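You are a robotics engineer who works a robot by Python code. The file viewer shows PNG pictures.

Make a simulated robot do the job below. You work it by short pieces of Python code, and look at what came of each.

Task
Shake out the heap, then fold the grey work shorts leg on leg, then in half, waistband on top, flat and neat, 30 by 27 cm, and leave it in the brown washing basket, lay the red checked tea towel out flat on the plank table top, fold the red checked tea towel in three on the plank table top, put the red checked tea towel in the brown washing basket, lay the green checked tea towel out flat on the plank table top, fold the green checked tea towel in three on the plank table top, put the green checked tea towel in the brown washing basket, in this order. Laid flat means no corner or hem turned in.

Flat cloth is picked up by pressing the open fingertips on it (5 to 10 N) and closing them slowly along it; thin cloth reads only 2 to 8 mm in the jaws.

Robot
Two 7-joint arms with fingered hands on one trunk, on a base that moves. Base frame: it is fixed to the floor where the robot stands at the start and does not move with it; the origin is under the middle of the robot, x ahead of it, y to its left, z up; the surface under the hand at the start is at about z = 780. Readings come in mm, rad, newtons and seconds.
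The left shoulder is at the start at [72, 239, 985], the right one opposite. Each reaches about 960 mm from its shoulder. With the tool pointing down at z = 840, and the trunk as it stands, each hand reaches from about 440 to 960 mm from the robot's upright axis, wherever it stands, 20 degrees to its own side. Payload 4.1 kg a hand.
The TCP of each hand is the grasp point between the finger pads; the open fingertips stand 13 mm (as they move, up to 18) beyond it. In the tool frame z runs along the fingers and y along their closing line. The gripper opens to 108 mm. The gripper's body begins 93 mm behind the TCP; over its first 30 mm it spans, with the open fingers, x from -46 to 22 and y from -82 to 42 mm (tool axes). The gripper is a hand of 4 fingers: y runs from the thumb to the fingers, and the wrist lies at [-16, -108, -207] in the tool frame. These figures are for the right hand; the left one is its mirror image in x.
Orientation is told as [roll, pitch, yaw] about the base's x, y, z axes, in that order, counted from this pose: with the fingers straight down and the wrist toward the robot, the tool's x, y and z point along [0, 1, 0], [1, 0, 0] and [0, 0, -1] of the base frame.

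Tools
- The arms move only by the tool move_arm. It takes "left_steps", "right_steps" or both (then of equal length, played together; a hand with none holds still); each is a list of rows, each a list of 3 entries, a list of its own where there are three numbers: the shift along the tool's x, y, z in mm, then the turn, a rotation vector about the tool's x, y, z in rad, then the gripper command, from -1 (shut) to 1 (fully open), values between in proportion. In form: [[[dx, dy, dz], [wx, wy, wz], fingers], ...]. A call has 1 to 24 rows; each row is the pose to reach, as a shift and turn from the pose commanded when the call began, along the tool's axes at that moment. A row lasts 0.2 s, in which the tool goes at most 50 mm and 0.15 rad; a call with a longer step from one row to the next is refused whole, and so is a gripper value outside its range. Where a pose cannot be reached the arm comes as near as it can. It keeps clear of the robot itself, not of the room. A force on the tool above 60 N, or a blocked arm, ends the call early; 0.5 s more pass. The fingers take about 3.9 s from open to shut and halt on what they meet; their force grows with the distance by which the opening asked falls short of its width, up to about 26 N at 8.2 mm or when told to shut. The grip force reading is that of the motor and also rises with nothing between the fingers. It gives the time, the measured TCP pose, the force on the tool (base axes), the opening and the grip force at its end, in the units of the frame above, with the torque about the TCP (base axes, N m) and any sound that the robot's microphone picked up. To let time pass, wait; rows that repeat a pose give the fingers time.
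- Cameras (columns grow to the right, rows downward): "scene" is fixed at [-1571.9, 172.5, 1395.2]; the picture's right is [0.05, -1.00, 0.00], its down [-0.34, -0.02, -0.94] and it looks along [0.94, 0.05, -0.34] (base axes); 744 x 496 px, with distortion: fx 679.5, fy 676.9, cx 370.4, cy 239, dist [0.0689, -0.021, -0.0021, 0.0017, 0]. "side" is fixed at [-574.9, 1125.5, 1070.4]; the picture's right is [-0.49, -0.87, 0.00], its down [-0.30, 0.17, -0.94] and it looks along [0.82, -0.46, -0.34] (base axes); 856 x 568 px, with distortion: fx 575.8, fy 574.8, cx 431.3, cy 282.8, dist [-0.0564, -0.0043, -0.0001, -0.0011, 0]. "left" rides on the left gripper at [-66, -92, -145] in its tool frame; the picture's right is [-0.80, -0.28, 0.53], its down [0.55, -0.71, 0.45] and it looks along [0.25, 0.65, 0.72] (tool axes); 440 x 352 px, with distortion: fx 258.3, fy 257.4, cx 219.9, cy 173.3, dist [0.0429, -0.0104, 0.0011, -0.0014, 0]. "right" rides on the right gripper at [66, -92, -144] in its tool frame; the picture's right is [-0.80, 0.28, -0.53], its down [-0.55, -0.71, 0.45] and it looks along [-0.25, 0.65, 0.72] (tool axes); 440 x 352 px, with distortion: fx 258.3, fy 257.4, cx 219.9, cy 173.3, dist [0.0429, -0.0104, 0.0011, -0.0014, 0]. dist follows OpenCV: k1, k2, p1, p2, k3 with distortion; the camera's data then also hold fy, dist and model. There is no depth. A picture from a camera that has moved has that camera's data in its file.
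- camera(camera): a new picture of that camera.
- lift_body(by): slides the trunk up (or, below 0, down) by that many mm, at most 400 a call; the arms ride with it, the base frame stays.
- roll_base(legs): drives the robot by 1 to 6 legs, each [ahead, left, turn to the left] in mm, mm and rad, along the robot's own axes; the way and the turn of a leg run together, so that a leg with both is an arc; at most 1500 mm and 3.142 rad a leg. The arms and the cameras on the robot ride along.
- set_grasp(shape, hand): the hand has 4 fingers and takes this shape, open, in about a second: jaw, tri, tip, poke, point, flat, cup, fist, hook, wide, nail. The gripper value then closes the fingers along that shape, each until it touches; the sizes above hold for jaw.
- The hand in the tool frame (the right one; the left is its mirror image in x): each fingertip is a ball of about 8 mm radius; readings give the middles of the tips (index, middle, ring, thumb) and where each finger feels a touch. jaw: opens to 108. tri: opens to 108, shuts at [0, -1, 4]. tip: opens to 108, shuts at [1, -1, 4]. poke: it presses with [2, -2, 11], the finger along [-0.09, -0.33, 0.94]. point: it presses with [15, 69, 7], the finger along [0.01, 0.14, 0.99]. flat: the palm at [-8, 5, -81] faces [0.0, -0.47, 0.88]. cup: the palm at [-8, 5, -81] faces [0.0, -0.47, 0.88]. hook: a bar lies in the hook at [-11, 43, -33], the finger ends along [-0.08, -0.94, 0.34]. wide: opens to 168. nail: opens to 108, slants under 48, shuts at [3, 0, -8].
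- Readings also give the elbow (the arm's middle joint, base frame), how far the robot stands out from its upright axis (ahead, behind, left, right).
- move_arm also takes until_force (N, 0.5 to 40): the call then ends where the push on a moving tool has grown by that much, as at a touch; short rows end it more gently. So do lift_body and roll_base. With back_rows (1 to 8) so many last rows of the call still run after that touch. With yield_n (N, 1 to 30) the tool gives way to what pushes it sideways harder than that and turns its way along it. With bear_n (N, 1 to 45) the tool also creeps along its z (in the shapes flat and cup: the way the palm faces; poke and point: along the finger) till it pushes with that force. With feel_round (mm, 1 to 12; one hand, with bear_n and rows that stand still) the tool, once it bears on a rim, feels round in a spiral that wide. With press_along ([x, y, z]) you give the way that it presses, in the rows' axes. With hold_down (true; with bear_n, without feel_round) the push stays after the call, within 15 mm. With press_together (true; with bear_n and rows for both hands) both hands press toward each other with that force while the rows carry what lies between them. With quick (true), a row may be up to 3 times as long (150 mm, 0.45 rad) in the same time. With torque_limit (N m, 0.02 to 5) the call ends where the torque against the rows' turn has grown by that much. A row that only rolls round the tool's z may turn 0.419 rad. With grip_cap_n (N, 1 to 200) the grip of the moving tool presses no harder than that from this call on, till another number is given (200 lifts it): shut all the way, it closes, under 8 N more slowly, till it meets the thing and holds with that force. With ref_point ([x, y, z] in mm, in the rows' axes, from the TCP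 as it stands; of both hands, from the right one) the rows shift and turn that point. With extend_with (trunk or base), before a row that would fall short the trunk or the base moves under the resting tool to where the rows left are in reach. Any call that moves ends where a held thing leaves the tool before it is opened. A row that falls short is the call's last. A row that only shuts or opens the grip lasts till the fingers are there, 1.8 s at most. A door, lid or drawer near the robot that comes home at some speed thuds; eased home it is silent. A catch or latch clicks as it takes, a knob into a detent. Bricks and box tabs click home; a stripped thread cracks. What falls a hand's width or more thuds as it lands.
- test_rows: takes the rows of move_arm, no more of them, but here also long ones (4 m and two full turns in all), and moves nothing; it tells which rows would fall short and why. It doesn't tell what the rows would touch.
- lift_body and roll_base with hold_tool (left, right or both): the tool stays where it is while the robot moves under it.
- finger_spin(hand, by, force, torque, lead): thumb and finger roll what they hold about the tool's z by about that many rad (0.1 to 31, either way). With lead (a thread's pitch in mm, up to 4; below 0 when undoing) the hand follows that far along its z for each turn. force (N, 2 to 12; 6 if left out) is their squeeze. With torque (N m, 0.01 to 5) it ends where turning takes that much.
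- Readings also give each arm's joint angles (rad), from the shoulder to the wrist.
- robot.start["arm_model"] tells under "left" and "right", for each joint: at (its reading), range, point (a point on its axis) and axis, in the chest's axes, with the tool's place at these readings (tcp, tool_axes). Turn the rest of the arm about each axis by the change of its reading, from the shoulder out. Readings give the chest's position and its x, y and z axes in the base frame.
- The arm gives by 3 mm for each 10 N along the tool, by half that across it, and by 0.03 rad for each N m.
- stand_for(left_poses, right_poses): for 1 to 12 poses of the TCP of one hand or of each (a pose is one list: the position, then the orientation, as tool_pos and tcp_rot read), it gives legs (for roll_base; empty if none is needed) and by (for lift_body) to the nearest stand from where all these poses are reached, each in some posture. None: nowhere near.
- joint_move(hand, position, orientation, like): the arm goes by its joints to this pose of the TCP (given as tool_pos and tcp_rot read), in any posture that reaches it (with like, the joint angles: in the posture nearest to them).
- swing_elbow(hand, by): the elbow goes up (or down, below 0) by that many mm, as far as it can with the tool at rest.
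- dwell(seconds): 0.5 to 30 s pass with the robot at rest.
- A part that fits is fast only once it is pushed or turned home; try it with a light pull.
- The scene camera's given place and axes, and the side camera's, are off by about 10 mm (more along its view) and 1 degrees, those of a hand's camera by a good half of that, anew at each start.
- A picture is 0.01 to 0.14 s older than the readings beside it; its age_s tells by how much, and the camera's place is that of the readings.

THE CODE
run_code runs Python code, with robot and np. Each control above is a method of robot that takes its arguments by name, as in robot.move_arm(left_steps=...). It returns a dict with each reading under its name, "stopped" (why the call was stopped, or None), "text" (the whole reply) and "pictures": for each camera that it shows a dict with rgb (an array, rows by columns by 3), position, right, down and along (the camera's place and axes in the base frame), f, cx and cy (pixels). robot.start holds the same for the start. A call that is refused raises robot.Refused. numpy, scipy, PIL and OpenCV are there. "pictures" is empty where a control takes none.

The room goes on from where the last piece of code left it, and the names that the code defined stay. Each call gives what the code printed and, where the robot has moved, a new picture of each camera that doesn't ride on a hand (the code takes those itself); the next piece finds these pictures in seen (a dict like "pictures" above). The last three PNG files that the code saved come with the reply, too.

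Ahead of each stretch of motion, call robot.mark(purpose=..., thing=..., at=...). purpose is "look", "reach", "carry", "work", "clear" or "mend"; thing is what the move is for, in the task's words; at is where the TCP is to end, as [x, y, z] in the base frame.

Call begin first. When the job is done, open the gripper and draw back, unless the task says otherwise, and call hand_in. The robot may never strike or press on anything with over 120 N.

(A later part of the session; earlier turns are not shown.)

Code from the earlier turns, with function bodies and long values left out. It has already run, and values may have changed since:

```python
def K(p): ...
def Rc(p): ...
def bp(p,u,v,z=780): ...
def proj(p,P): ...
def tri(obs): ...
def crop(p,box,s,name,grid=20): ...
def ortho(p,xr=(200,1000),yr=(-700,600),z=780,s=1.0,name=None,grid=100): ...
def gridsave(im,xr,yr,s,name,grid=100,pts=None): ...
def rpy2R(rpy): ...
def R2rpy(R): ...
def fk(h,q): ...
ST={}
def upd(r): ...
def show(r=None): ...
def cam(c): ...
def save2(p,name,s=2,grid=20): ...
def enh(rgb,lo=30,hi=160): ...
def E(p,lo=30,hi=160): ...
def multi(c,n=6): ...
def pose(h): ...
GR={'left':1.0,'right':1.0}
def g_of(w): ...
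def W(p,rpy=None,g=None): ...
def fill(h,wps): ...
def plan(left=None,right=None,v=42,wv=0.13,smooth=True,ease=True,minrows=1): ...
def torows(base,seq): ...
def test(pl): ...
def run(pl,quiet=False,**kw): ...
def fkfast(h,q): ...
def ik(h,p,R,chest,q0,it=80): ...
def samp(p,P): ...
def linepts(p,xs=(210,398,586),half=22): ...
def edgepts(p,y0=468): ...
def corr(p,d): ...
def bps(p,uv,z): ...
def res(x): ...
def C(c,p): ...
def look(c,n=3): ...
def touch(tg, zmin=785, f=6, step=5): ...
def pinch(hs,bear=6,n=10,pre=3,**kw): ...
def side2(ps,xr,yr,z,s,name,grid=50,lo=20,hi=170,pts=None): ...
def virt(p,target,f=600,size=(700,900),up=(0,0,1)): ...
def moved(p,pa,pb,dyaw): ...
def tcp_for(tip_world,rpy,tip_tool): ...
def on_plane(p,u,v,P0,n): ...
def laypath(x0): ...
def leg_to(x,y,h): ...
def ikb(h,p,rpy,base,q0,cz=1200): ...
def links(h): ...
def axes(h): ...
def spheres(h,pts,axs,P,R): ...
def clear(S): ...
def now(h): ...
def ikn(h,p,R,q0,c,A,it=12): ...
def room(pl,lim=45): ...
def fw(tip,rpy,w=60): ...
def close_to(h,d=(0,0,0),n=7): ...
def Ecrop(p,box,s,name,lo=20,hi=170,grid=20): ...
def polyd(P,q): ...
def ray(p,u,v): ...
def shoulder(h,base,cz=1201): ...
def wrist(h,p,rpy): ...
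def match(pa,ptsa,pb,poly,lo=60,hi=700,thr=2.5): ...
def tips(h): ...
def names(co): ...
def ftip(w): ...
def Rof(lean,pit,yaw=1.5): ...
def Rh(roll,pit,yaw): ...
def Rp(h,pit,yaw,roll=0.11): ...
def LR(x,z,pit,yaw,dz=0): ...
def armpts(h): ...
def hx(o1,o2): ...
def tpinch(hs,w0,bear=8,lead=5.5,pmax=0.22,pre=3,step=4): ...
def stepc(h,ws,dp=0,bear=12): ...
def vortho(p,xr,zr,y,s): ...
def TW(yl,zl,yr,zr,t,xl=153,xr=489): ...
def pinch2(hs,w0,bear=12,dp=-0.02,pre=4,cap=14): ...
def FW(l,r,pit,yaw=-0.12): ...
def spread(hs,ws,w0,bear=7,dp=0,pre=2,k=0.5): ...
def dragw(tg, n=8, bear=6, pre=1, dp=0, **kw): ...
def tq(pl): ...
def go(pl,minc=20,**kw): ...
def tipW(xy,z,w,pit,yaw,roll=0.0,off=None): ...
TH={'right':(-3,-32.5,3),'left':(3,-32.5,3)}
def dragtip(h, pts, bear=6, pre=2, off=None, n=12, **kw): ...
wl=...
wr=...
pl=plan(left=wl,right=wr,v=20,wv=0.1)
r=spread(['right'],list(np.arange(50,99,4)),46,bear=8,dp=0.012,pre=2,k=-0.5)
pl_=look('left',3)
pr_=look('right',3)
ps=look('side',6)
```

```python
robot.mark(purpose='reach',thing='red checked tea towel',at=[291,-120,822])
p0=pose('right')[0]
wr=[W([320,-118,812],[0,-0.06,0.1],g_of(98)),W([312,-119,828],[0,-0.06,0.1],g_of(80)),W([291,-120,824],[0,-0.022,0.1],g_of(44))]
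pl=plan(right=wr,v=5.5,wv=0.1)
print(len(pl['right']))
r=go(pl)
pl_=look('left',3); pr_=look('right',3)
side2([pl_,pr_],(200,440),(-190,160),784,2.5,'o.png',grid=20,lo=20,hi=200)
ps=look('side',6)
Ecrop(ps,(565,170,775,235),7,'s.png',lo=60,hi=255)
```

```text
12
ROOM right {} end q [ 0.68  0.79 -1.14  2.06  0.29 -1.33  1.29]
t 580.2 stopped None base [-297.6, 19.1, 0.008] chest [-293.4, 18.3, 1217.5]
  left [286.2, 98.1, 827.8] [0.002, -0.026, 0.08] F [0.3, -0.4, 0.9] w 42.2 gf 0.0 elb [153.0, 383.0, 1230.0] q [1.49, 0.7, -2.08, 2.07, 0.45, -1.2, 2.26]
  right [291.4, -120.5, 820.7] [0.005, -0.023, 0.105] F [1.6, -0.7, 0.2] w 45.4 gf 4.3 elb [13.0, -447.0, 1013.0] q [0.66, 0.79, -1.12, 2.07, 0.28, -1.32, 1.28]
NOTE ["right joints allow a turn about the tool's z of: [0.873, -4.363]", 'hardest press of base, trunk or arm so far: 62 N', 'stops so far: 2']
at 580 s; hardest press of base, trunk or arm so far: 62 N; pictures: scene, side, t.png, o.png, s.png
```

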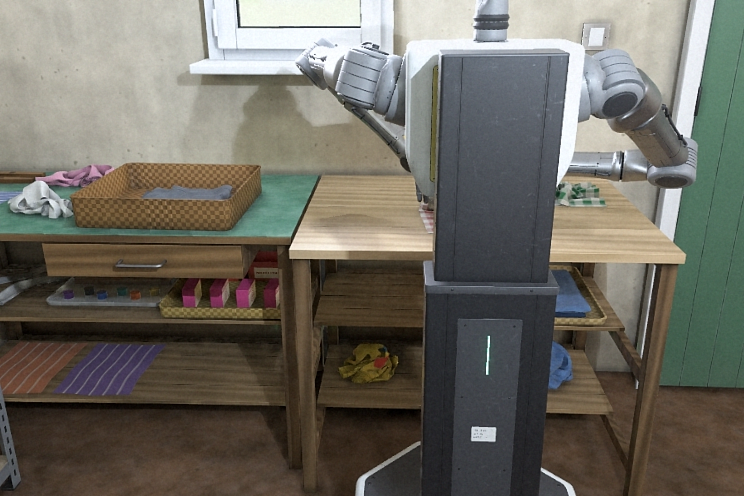

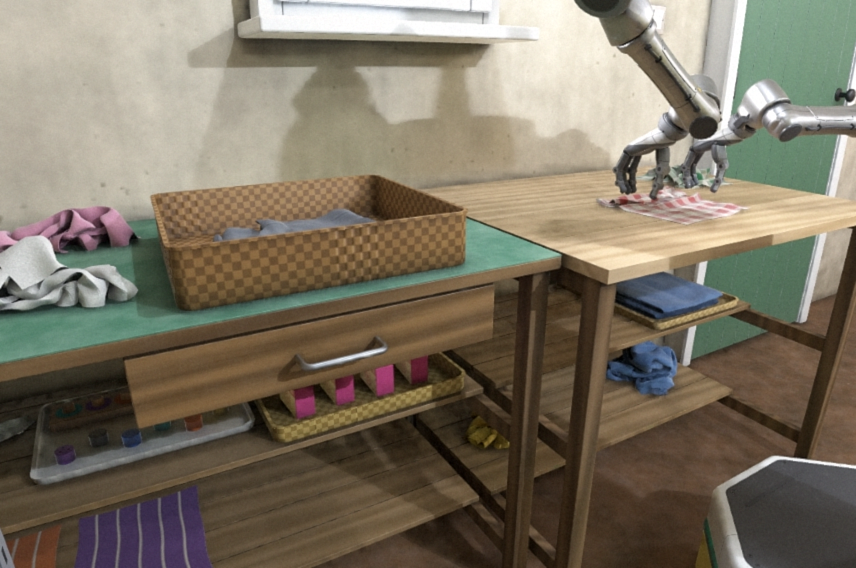

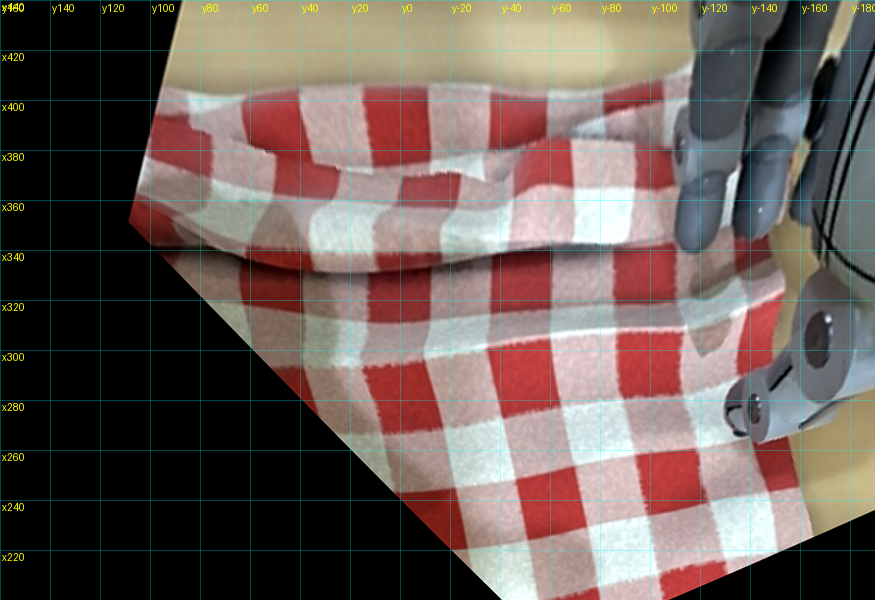

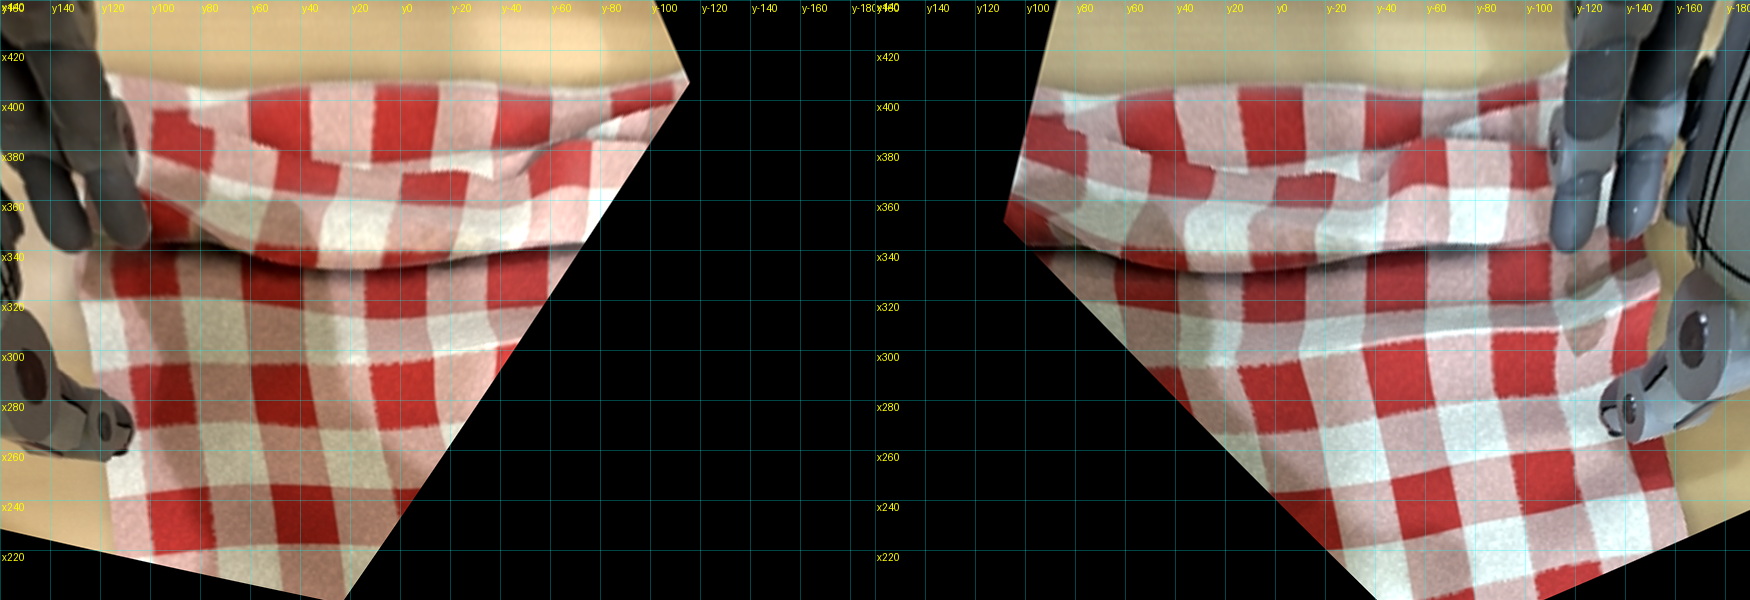

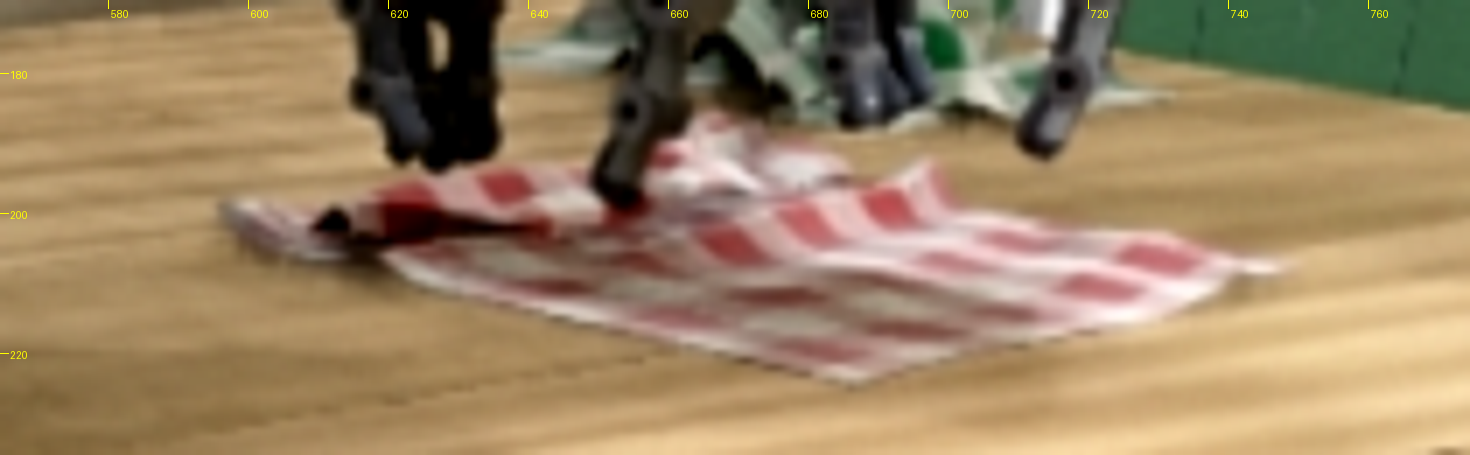

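```python
robot.mark(purpose='reach',thing='red checked tea towel',at=[281,93,794])
GR['left']=g_of(47); GR['right']=g_of(46)
r=touch({'left':(281,93),'right':(287,-122)},zmin=790,f=6,step=4)
r=pinch2(['left','right'],46)
pl_=look('left',3); pr_=look('right',3)
save2(pl_,'l.png',2); save2(pr_,'r.png',2)
ps=look('side',6)
Ecrop(ps,(565,170,775,235),7,'s.png',lo=60,hi=255)
```

```text
t 582.9 stopped stopped in row 10 (left hand): the force on the tool changed by as much as was asked; the commanded pose now lies on the row's line, as far along as the tool got base [-297.6, 19.1, 0.008] chest [-293.6, 18.3, 1217.2]
  left [280.9, 92.5, 794.5] [0.002, -0.026, 0.08] F [-0.7, -1.3, 2.2] w 47.3 gf 0.1 elb [154.0, 376.0, 1199.0] q [1.42, 0.65, -2.08, 2.01, 0.4, -1.2, 2.28]
  right [286.5, -122.3, 794.5] [0.005, -0.023, 0.105] F [-0.1, -0.8, 0.6] w 45.9 gf 0.1 elb [5.0, -446.0, 1003.0] q [0.63, 0.78, -1.15, 2.03, 0.24, -1.28, 1.3]
NOTE ["left joints allow a turn about the tool's z of: [6.283, -1.396]", "right joints allow a turn about the tool's z of: [0.873, -1.222]", 'hardest press of base, trunk or arm so far: 62 N', 'stops so far: 2', "stopped in row 10 (left hand): the force on the tool changed by as much as was asked; the commanded pose now lies on the row's line, as far along as the tool got"]
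t 586.4 stopped None base [-297.6, 19.1, 0.008] chest [-295.7, 18.6, 1217.4]
  left [282.3, 92.7, 791.2] [-0.005, -0.058, 0.079] F [2.5, -1.0, 13.4] w 15.2 gf 13.2 elb [153.0, 378.0, 1190.0] q [1.4, 0.65, -2.08, 2.0, 0.36, -1.22, 2.29]
  right [288.1, -121.8, 791.8] [0.003, -0.047, 0.105] F [2.0, 1.3, 12.6] w 13.7 gf 13.8 elb [1.0, -445.0, 998.0] q [0.62, 0.78, -1.15, 2.02, 0.2, -1.26, 1.3]
[[[-8.2, 12.3, 1.8], [9.9, 13.3, 2.3], [27.3, 11.0, -0.2], [-2.4, -3.8, -0.1]], [[8.0, 10.6, 2.9], [-10.3, 14.5, 3.2], [-27.6, 9.2, 0.1], [2.1, -6.9, 0.1]]]
at 586 s; hardest press of base, trunk or arm so far: 62 N; pictures: scene, side, l.png, r.png, s.png
```

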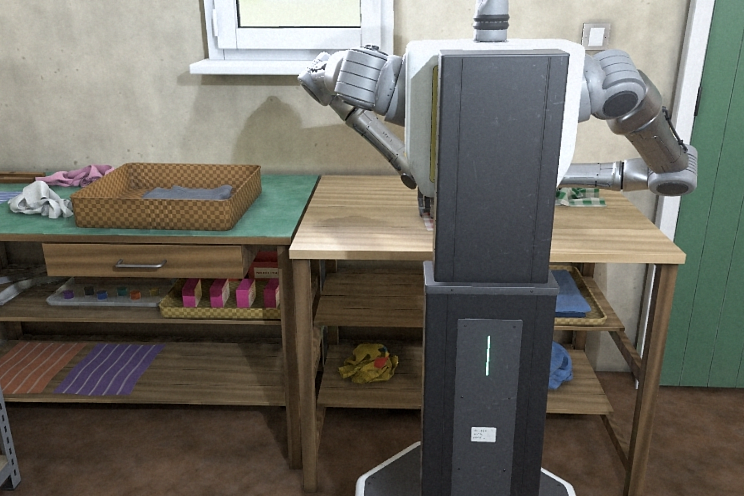

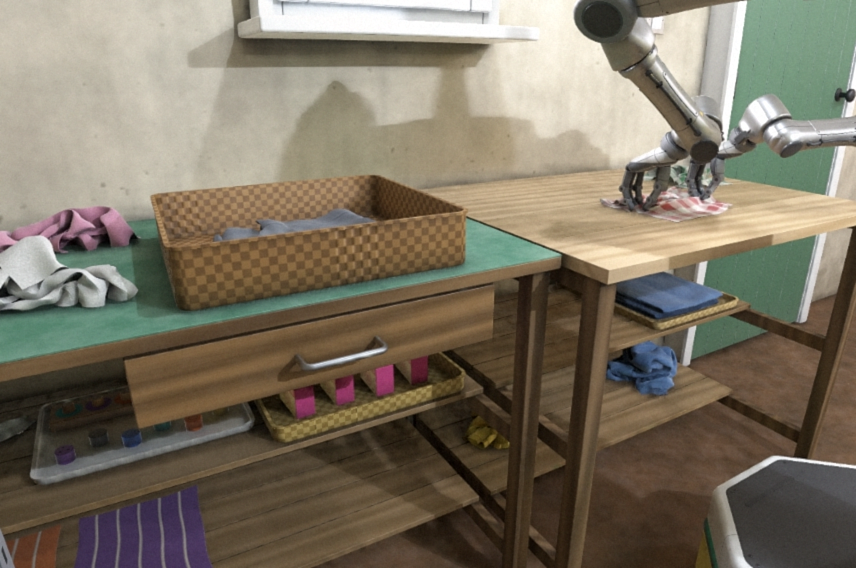

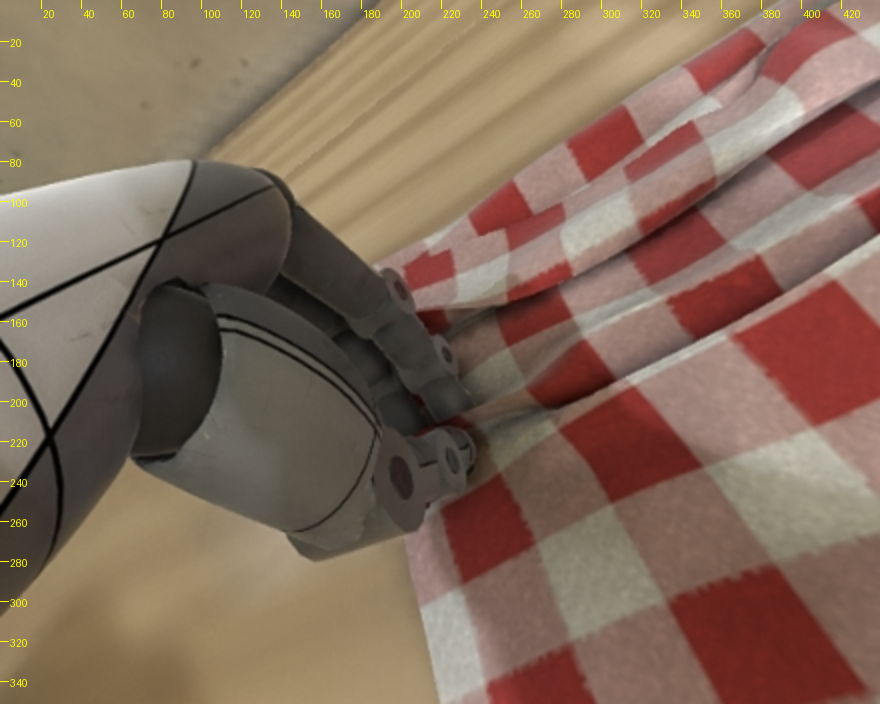

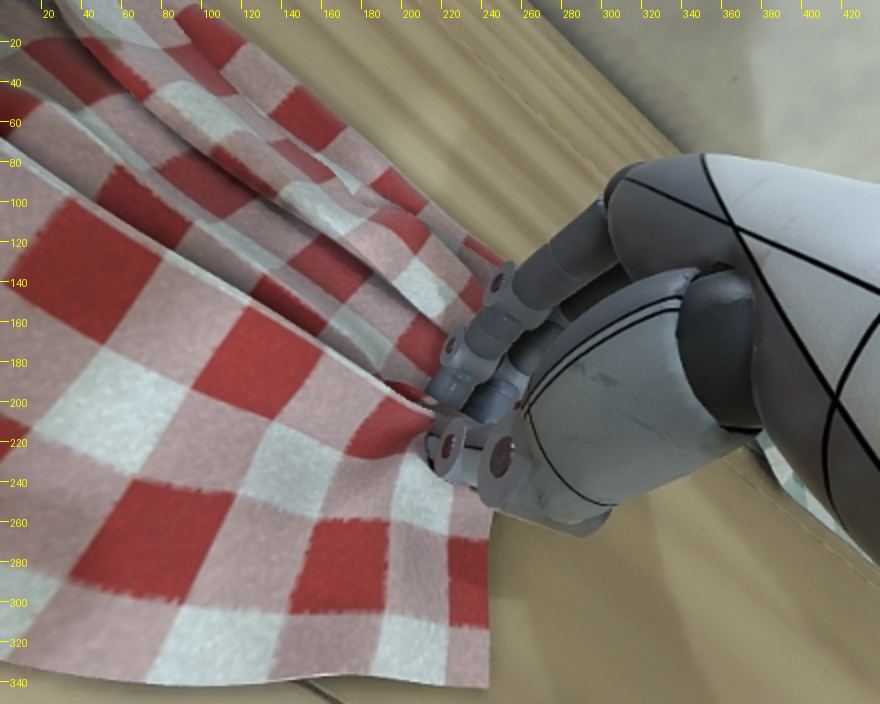

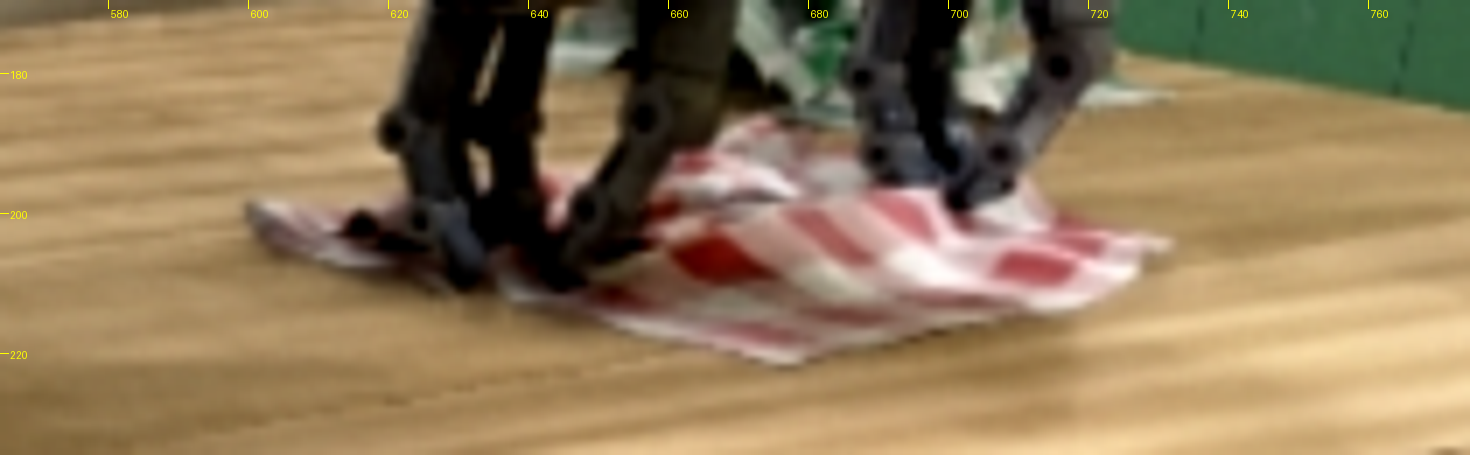

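```python
robot.mark(purpose='work',thing='red checked tea towel',at=[330,93,905])
wl=[W([283,93,812],[0,-0.04,0.07],-1),W([300,93,855],[0,-0.03,0.05],-1),W([325,93,905],[0,-0.02,0.03],-1)]
wr=[W([288,-122,812],[0,-0.04,0.09],-1),W([303,-122,855],[0,-0.03,0.06],-1),W([327,-122,905],[0,-0.02,0.03],-1)]
pl=plan(left=wl,right=wr,v=12,wv=0.1)
r=go(pl)
pl_=look('left',3); pr_=look('right',3)
save2(pl_,'l.png',2); save2(pr_,'r.png',2)
ps=look('side',6)
Ecrop(ps,(565,130,775,235),6,'s.png',lo=40,hi=255)
```

```text
ROOM left {} end q [ 1.62  0.77 -2.01  2.06  0.63 -1.09  2.09]
ROOM right {} end q [ 0.82  0.8  -1.03  2.08  0.47 -1.47  1.29]
t 589.3 stopped None base [-297.6, 19.1, 0.008] chest [-293.1, 18.3, 1214.6]
  left [325.3, 92.6, 899.2] [0.003, -0.005, 0.037] F [0.7, -2.2, 1.0] w 7.7 gf 14.0 elb [148.0, 389.0, 1287.0] q [1.63, 0.76, -2.01, 2.06, 0.65, -1.1, 2.09]
  right [326.5, -122.2, 899.1] [-0.002, -0.016, 0.033] F [0.7, -0.2, -0.1] w 3.8 gf 13.6 elb [53.0, -438.0, 1050.0] q [0.81, 0.8, -1.03, 2.09, 0.47, -1.48, 1.29]
NOTE ["left joints allow a turn about the tool's z of: [6.283, -1.396]", "right joints allow a turn about the tool's z of: [1.047, -4.189]", 'hardest press of base, trunk or arm so far: 62 N', 'stops so far: 2']
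at 590 s; hardest press of base, trunk or arm so far: 62 N; pictures: scene, side, l.png, r.png, s.png
```

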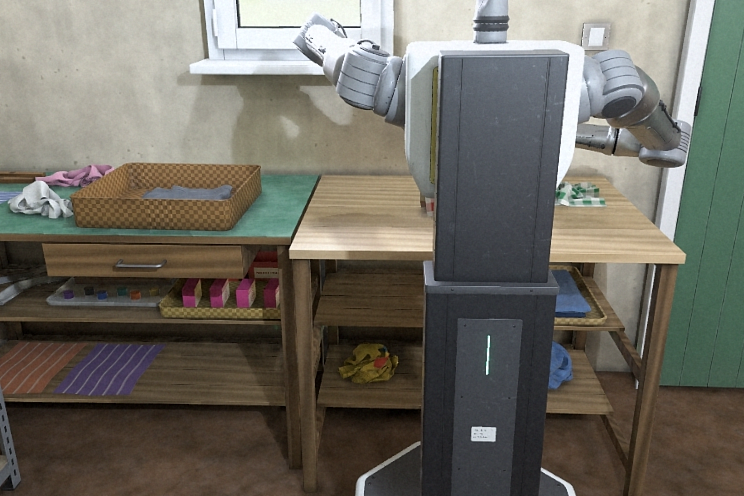

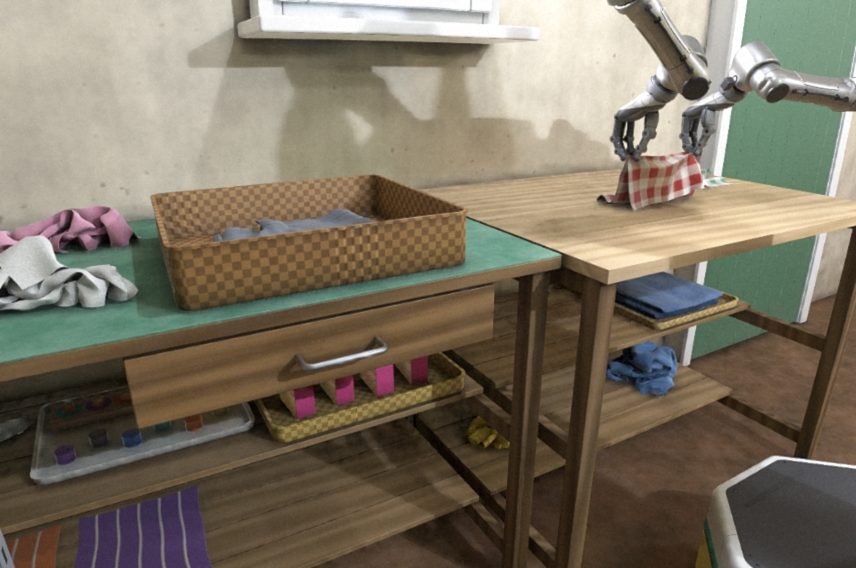

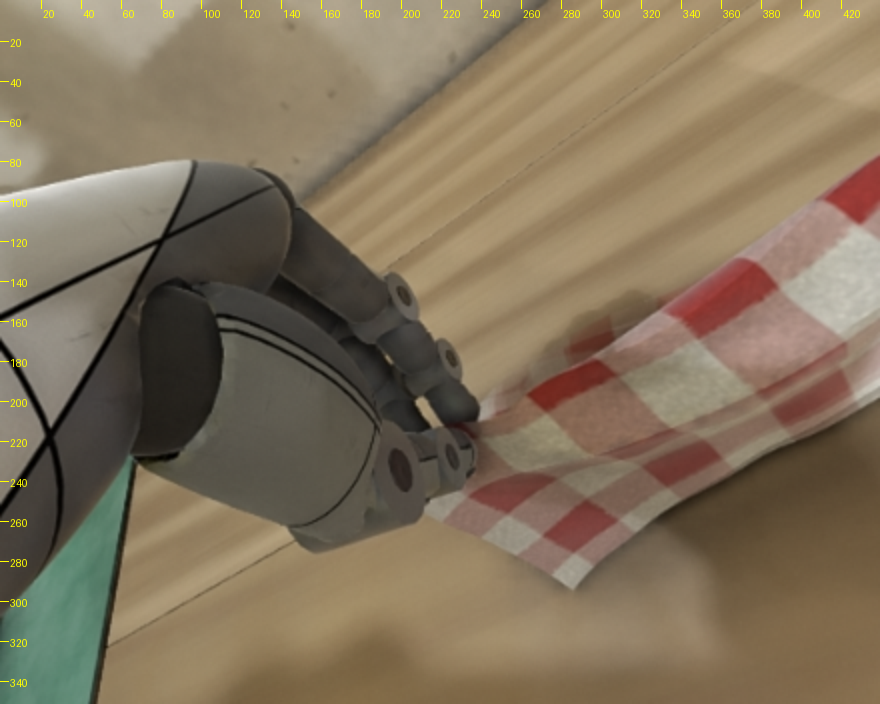

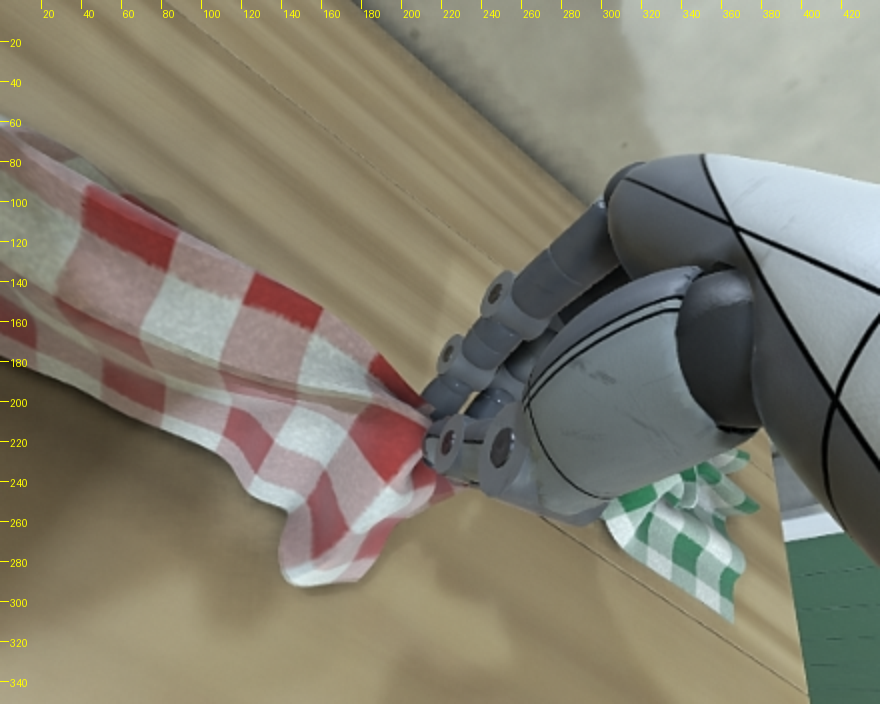

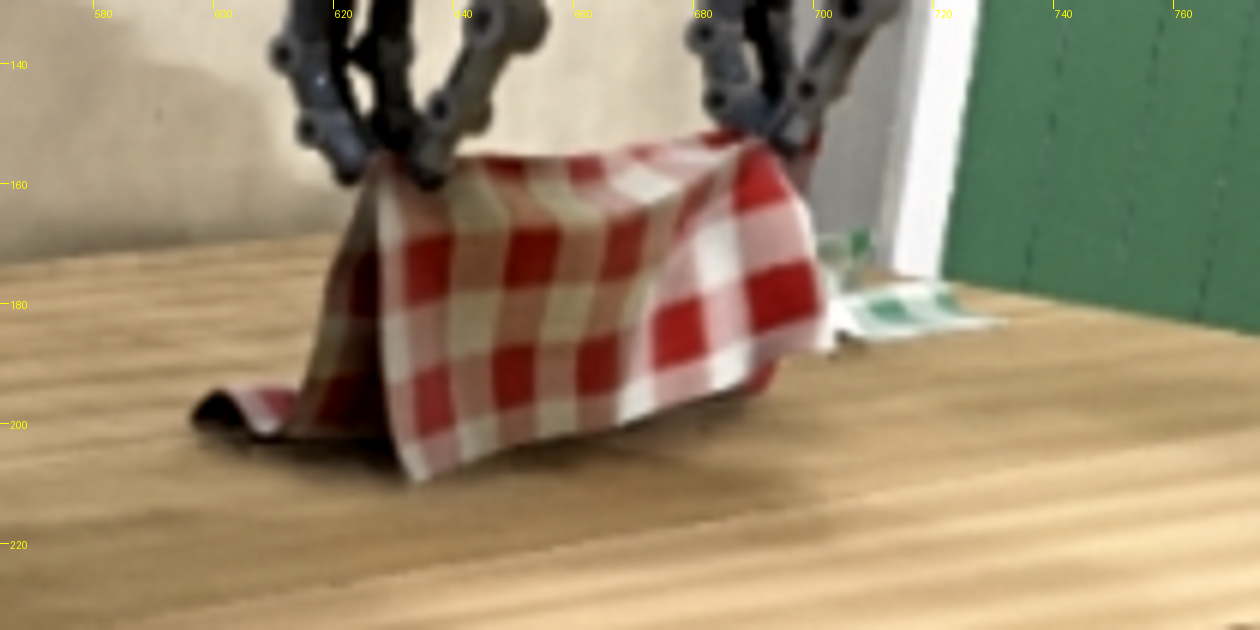

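```python
robot.mark(purpose='work',thing='red checked tea towel',at=[385,93,1045])
wl=[W([355,94,970],[0,-0.02,0.02],-1),W([385,95,1045],[0,-0.02,0.0],-1)]
wr=[W([356,-123,970],[0,-0.02,0.02],-1),W([385,-124,1045],[0,-0.02,0.0],-1)]
pl=plan(left=wl,right=wr,v=18,wv=0.1)
r=go(pl)
pl_=look('left',3); pr_=look('right',3)
save2(pl_,'l.png',2); save2(pr_,'r.png',2)
ps=look('side',6)
Ecrop(ps,(555,70,765,225),6,'s.png',lo=40,hi=255)
```

```text
ROOM left {} end q [ 1.88  0.85 -1.94  1.98  1.01 -0.98  1.78]
ROOM right {} end q [ 1.08  0.81 -0.89  1.99  0.76 -1.61  1.2 ]
t 593.0 stopped None base [-297.6, 19.1, 0.008] chest [-292.7, 18.5, 1218.0]
  left [385.1, 94.2, 1045.2] [0.002, -0.023, -0.009] F [0.1, -1.2, 0.7] w 7.7 gf 13.7 elb [120.0, 391.0, 1387.0] q [1.88, 0.85, -1.94, 1.99, 1.0, -0.98, 1.78]
  right [385.3, -124.1, 1044.4] [0.004, -0.019, -0.004] F [-0.3, -0.7, -1.1] w 3.8 gf 14.3 elb [105.0, -418.0, 1135.0] q [1.07, 0.81, -0.88, 2.0, 0.76, -1.61, 1.21]
NOTE ["left joints allow a turn about the tool's z of: [0.698, -1.047]", "right joints allow a turn about the tool's z of: [1.047, -3.84]", 'hardest press of base, trunk or arm so far: 62 N', 'stops so far: 2']
at 595 s; hardest press of base, trunk or arm so far: 62 N; pictures: scene, side, l.png, r.png, s.png
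```

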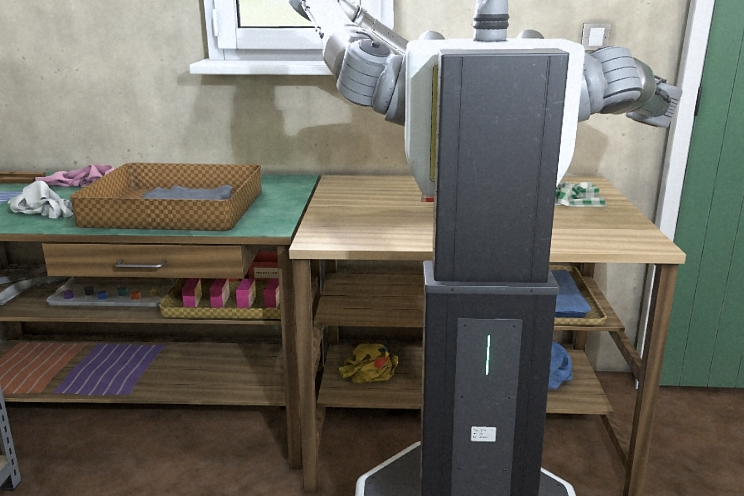

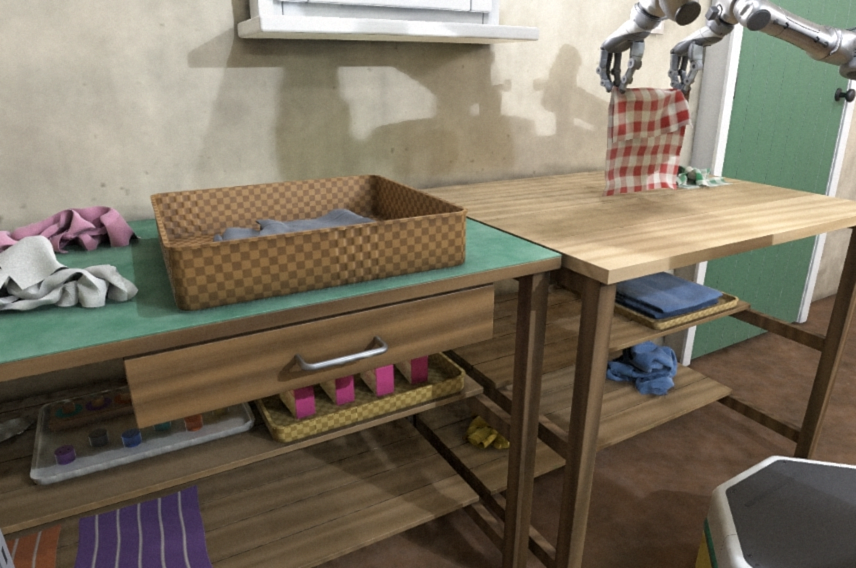

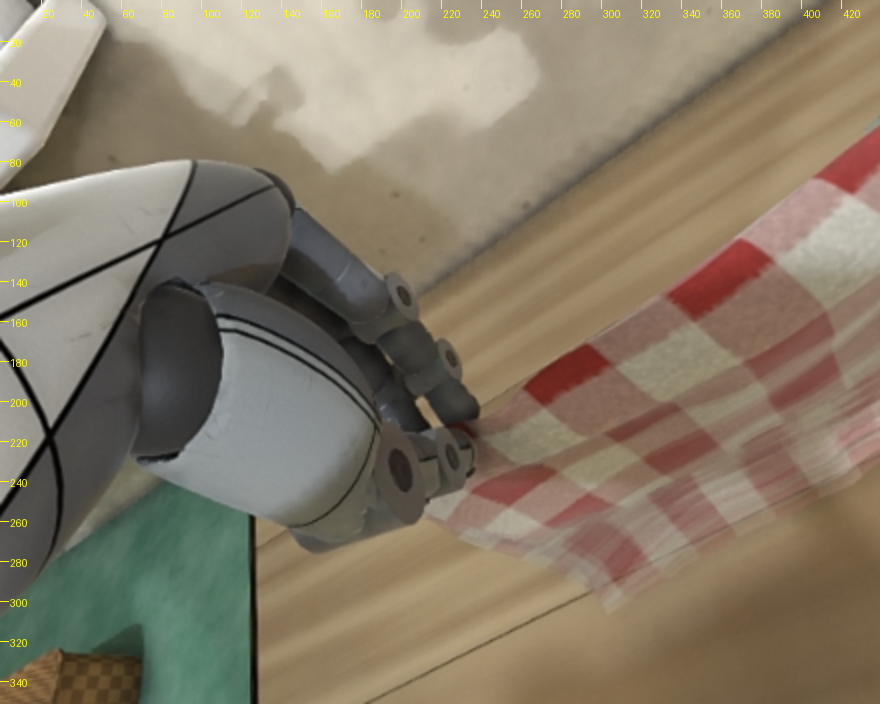

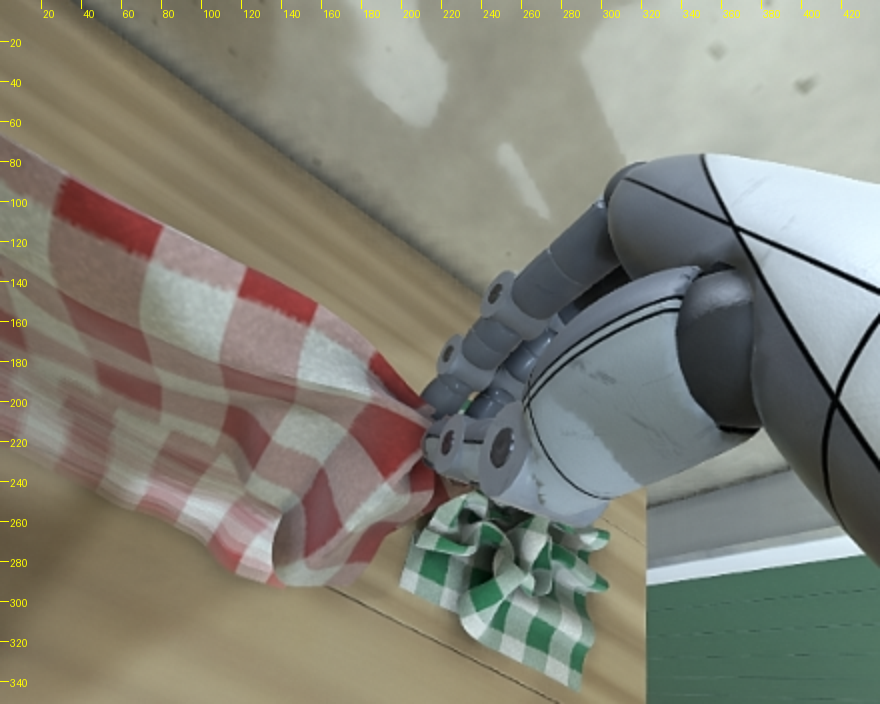

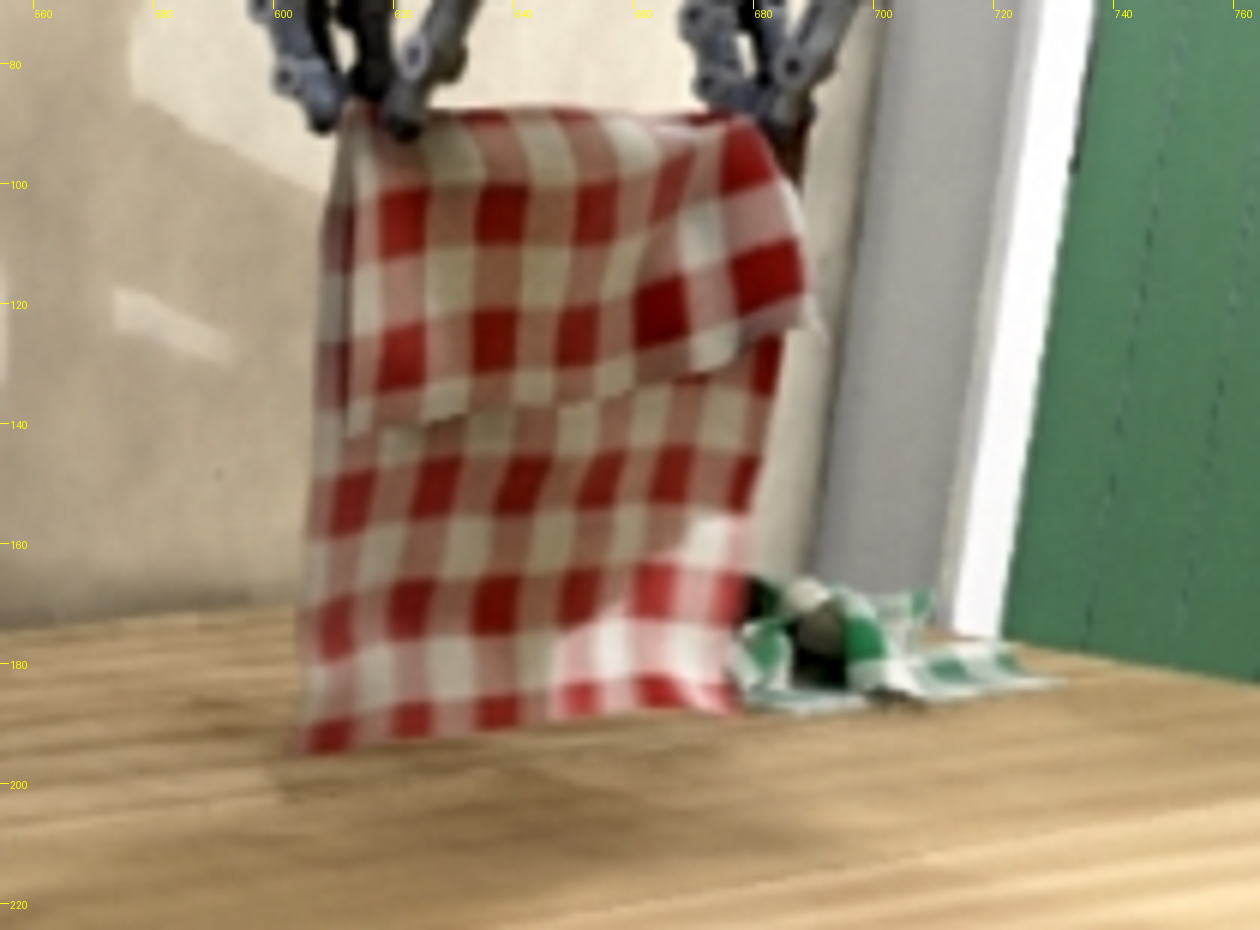

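```python
robot.mark(purpose='work',thing='red checked tea towel',at=[250,95,911])
path=[(384,250),(366,240),(336,213),(296,173),(251,129)]
wl=[W([x,95,782+H],[0,-0.02,0],-1) for x,H in path]
wr=[W([x,-124,782+H],[0,-0.02,0],-1) for x,H in path]
pl=plan(left=wl,right=wr,v=14,wv=0.1)
r=go(pl)
pl_=look('left',3); pr_=look('right',3)
side2([pl_,pr_],(200,460),(-190,160),784,2.4,'o.png',grid=20,lo=20,hi=200)
ps=look('side',6)
Ecrop(ps,(575,130,775,235),6,'s.png',lo=40,hi=255)
```

```text
ROOM left {} end q [ 1.62  0.81 -2.04  2.29  0.53 -1.23  2.2 ]
ROOM right {} end q [ 0.74  0.84 -1.06  2.32  0.39 -1.64  1.41]
t 598.8 stopped None base [-297.6, 19.1, 0.008] chest [-293.6, 18.3, 1218.9]
  left [250.4, 95.1, 910.6] [0.002, -0.023, 0.0] F [2.9, 0.3, 2.2] w 7.7 gf 14.2 elb [141.0, 404.0, 1291.0] q [1.62, 0.8, -2.04, 2.3, 0.53, -1.25, 2.2]
  right [250.9, -124.5, 911.7] [-0.005, -0.017, -0.003] F [0.7, -2.0, 0.1] w 3.8 gf 14.1 elb [31.0, -454.0, 1044.0] q [0.74, 0.84, -1.06, 2.33, 0.39, -1.65, 1.41]
NOTE ["left joints allow a turn about the tool's z of: [6.283, -1.222]", "right joints allow a turn about the tool's z of: [1.222, -4.538]", 'hardest press of base, trunk or arm so far: 62 N', 'stops so far: 2']
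at 599 s; hardest press of base, trunk or arm so far: 62 N; pictures: scene, side, t.png, o.png, s.png
```

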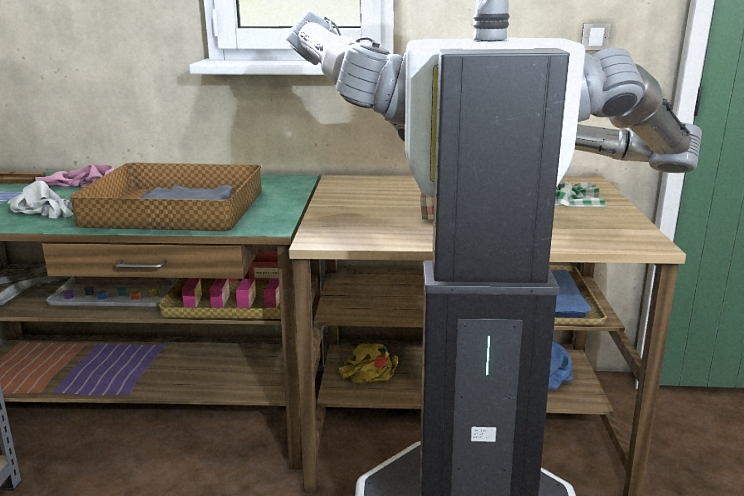

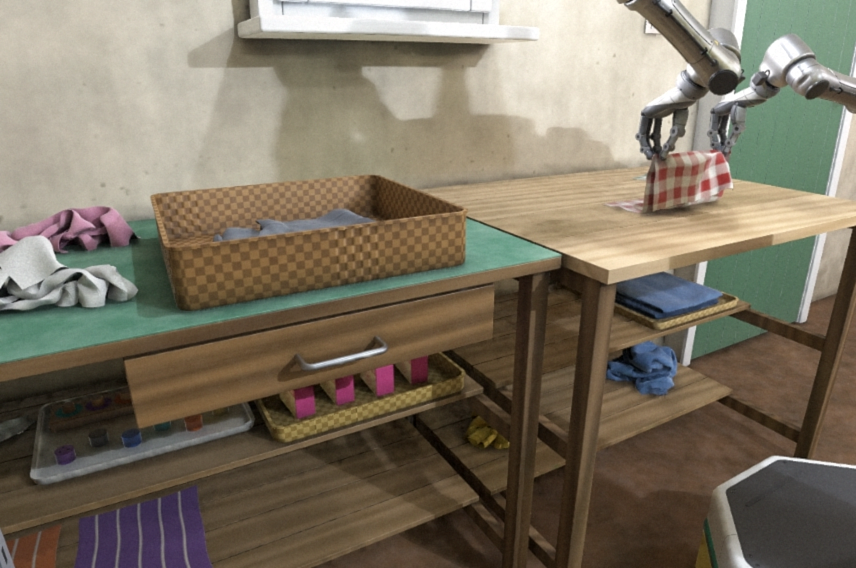

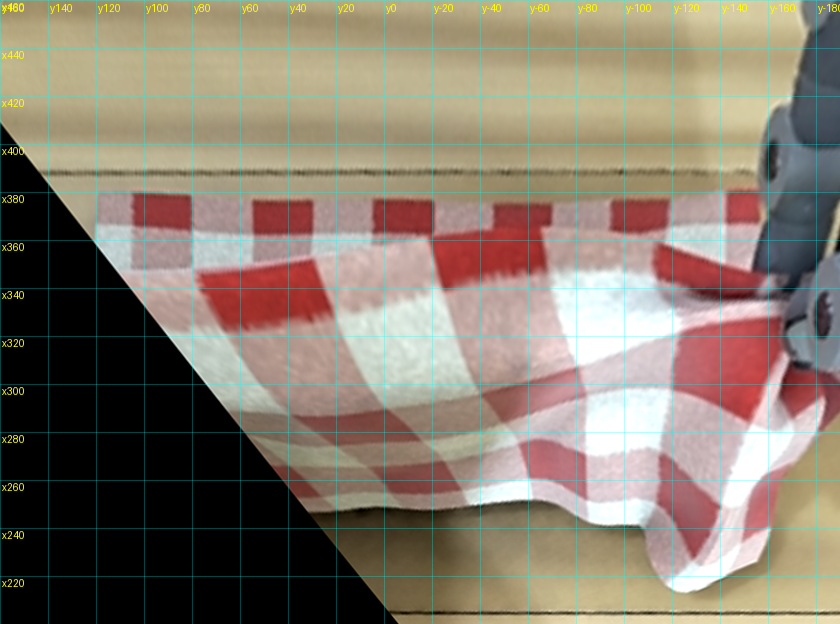

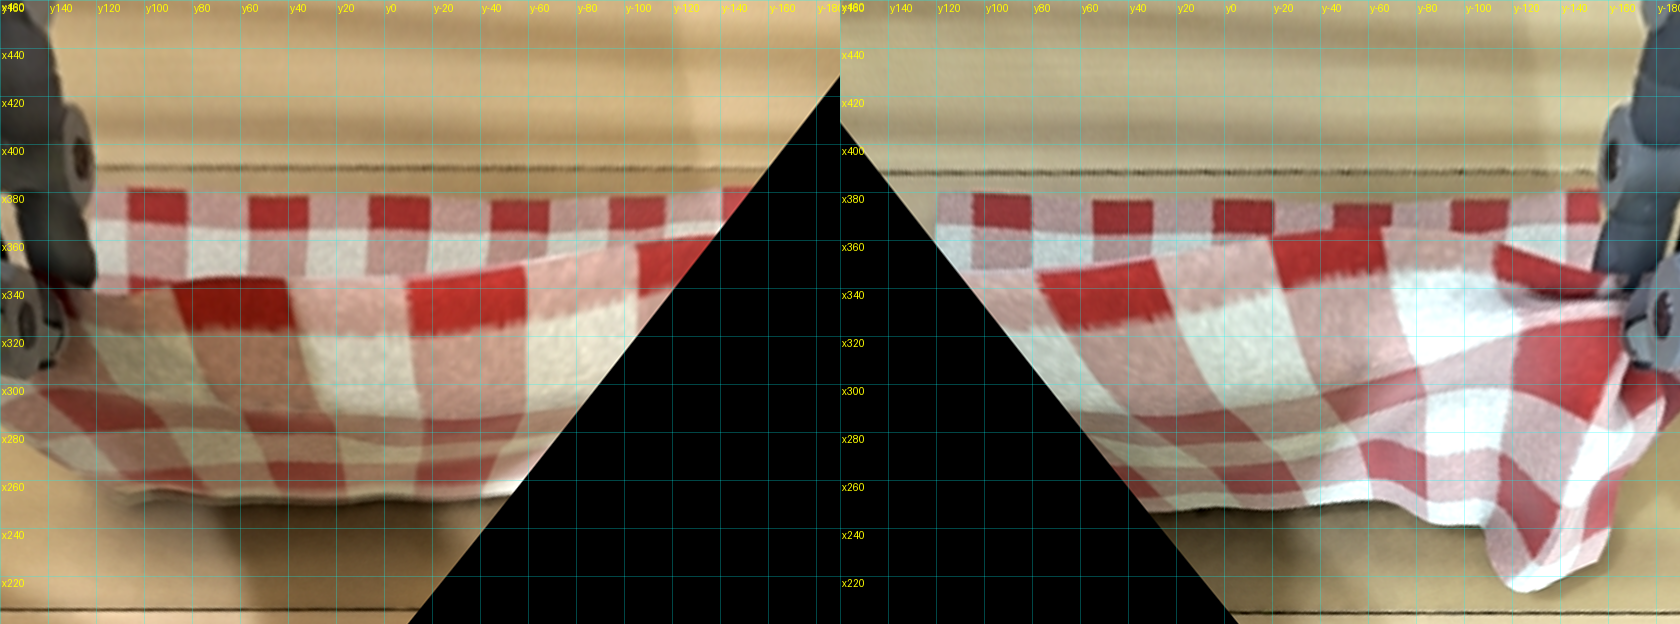

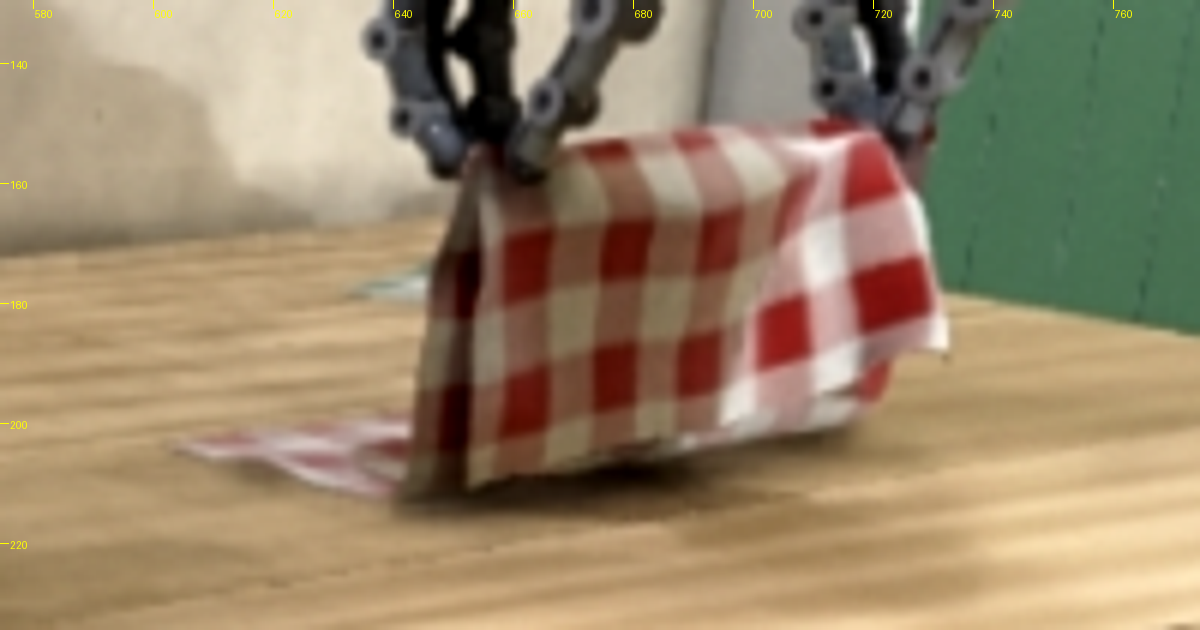

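```python
robot.mark(purpose='work',thing='red checked tea towel',at=[366,95,808])
path=[(264,126,0.0),(292,113,0.05),(322,90,0.12),(346,62,0.2),(360,40,0.26),(366,27,0.3)]
wl=[W([x,95,782+H],[0,th,0],-1) for x,H,th in path]
wr=[W([x,-126,782+H],[0,th,0],-1) for x,H,th in path]
pl=plan(left=wl,right=wr,v=12,wv=0.1)
r=go(pl)
pl_=look('left',3); pr_=look('right',3)
side2([pl_,pr_],(200,440),(-190,160),788,2.4,'o.png',grid=20,lo=20,hi=200)
ps=look('side',6)
Ecrop(ps,(575,160,745,225),8,'s.png',lo=40,hi=255)
```

```text
ROOM left {} end q [ 1.56  0.59 -2.05  1.63  1.12 -0.76  1.65]
ROOM right {} end q [ 0.88  0.66 -1.06  1.65  0.77 -1.38  1.1 ]
t 602.9 stopped None base [-297.6, 19.1, 0.008] chest [-292.7, 18.4, 1217.2]
  left [366.0, 95.2, 808.7] [-0.002, 0.304, 0.0] F [-0.8, -2.2, 2.3] w 7.7 gf 14.1 elb [167.0, 339.0, 1249.0] q [1.57, 0.6, -2.05, 1.65, 1.12, -0.76, 1.66]
  right [366.0, -125.4, 809.0] [0.0, 0.3, 0.003] F [-2.0, -1.1, -0.1] w 3.8 gf 13.6 elb [82.0, -388.0, 1044.0] q [0.87, 0.66, -1.05, 1.67, 0.77, -1.39, 1.1]
NOTE ["left joints allow a turn about the tool's z of: [0.524, -1.047]", "right joints allow a turn about the tool's z of: [0.873, -1.92]", 'hardest press of base, trunk or arm so far: 62 N', 'stops so far: 2']
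at 603 s; hardest press of base, trunk or arm so far: 62 N; pictures: scene, side, t.png, o.png, s.png
```

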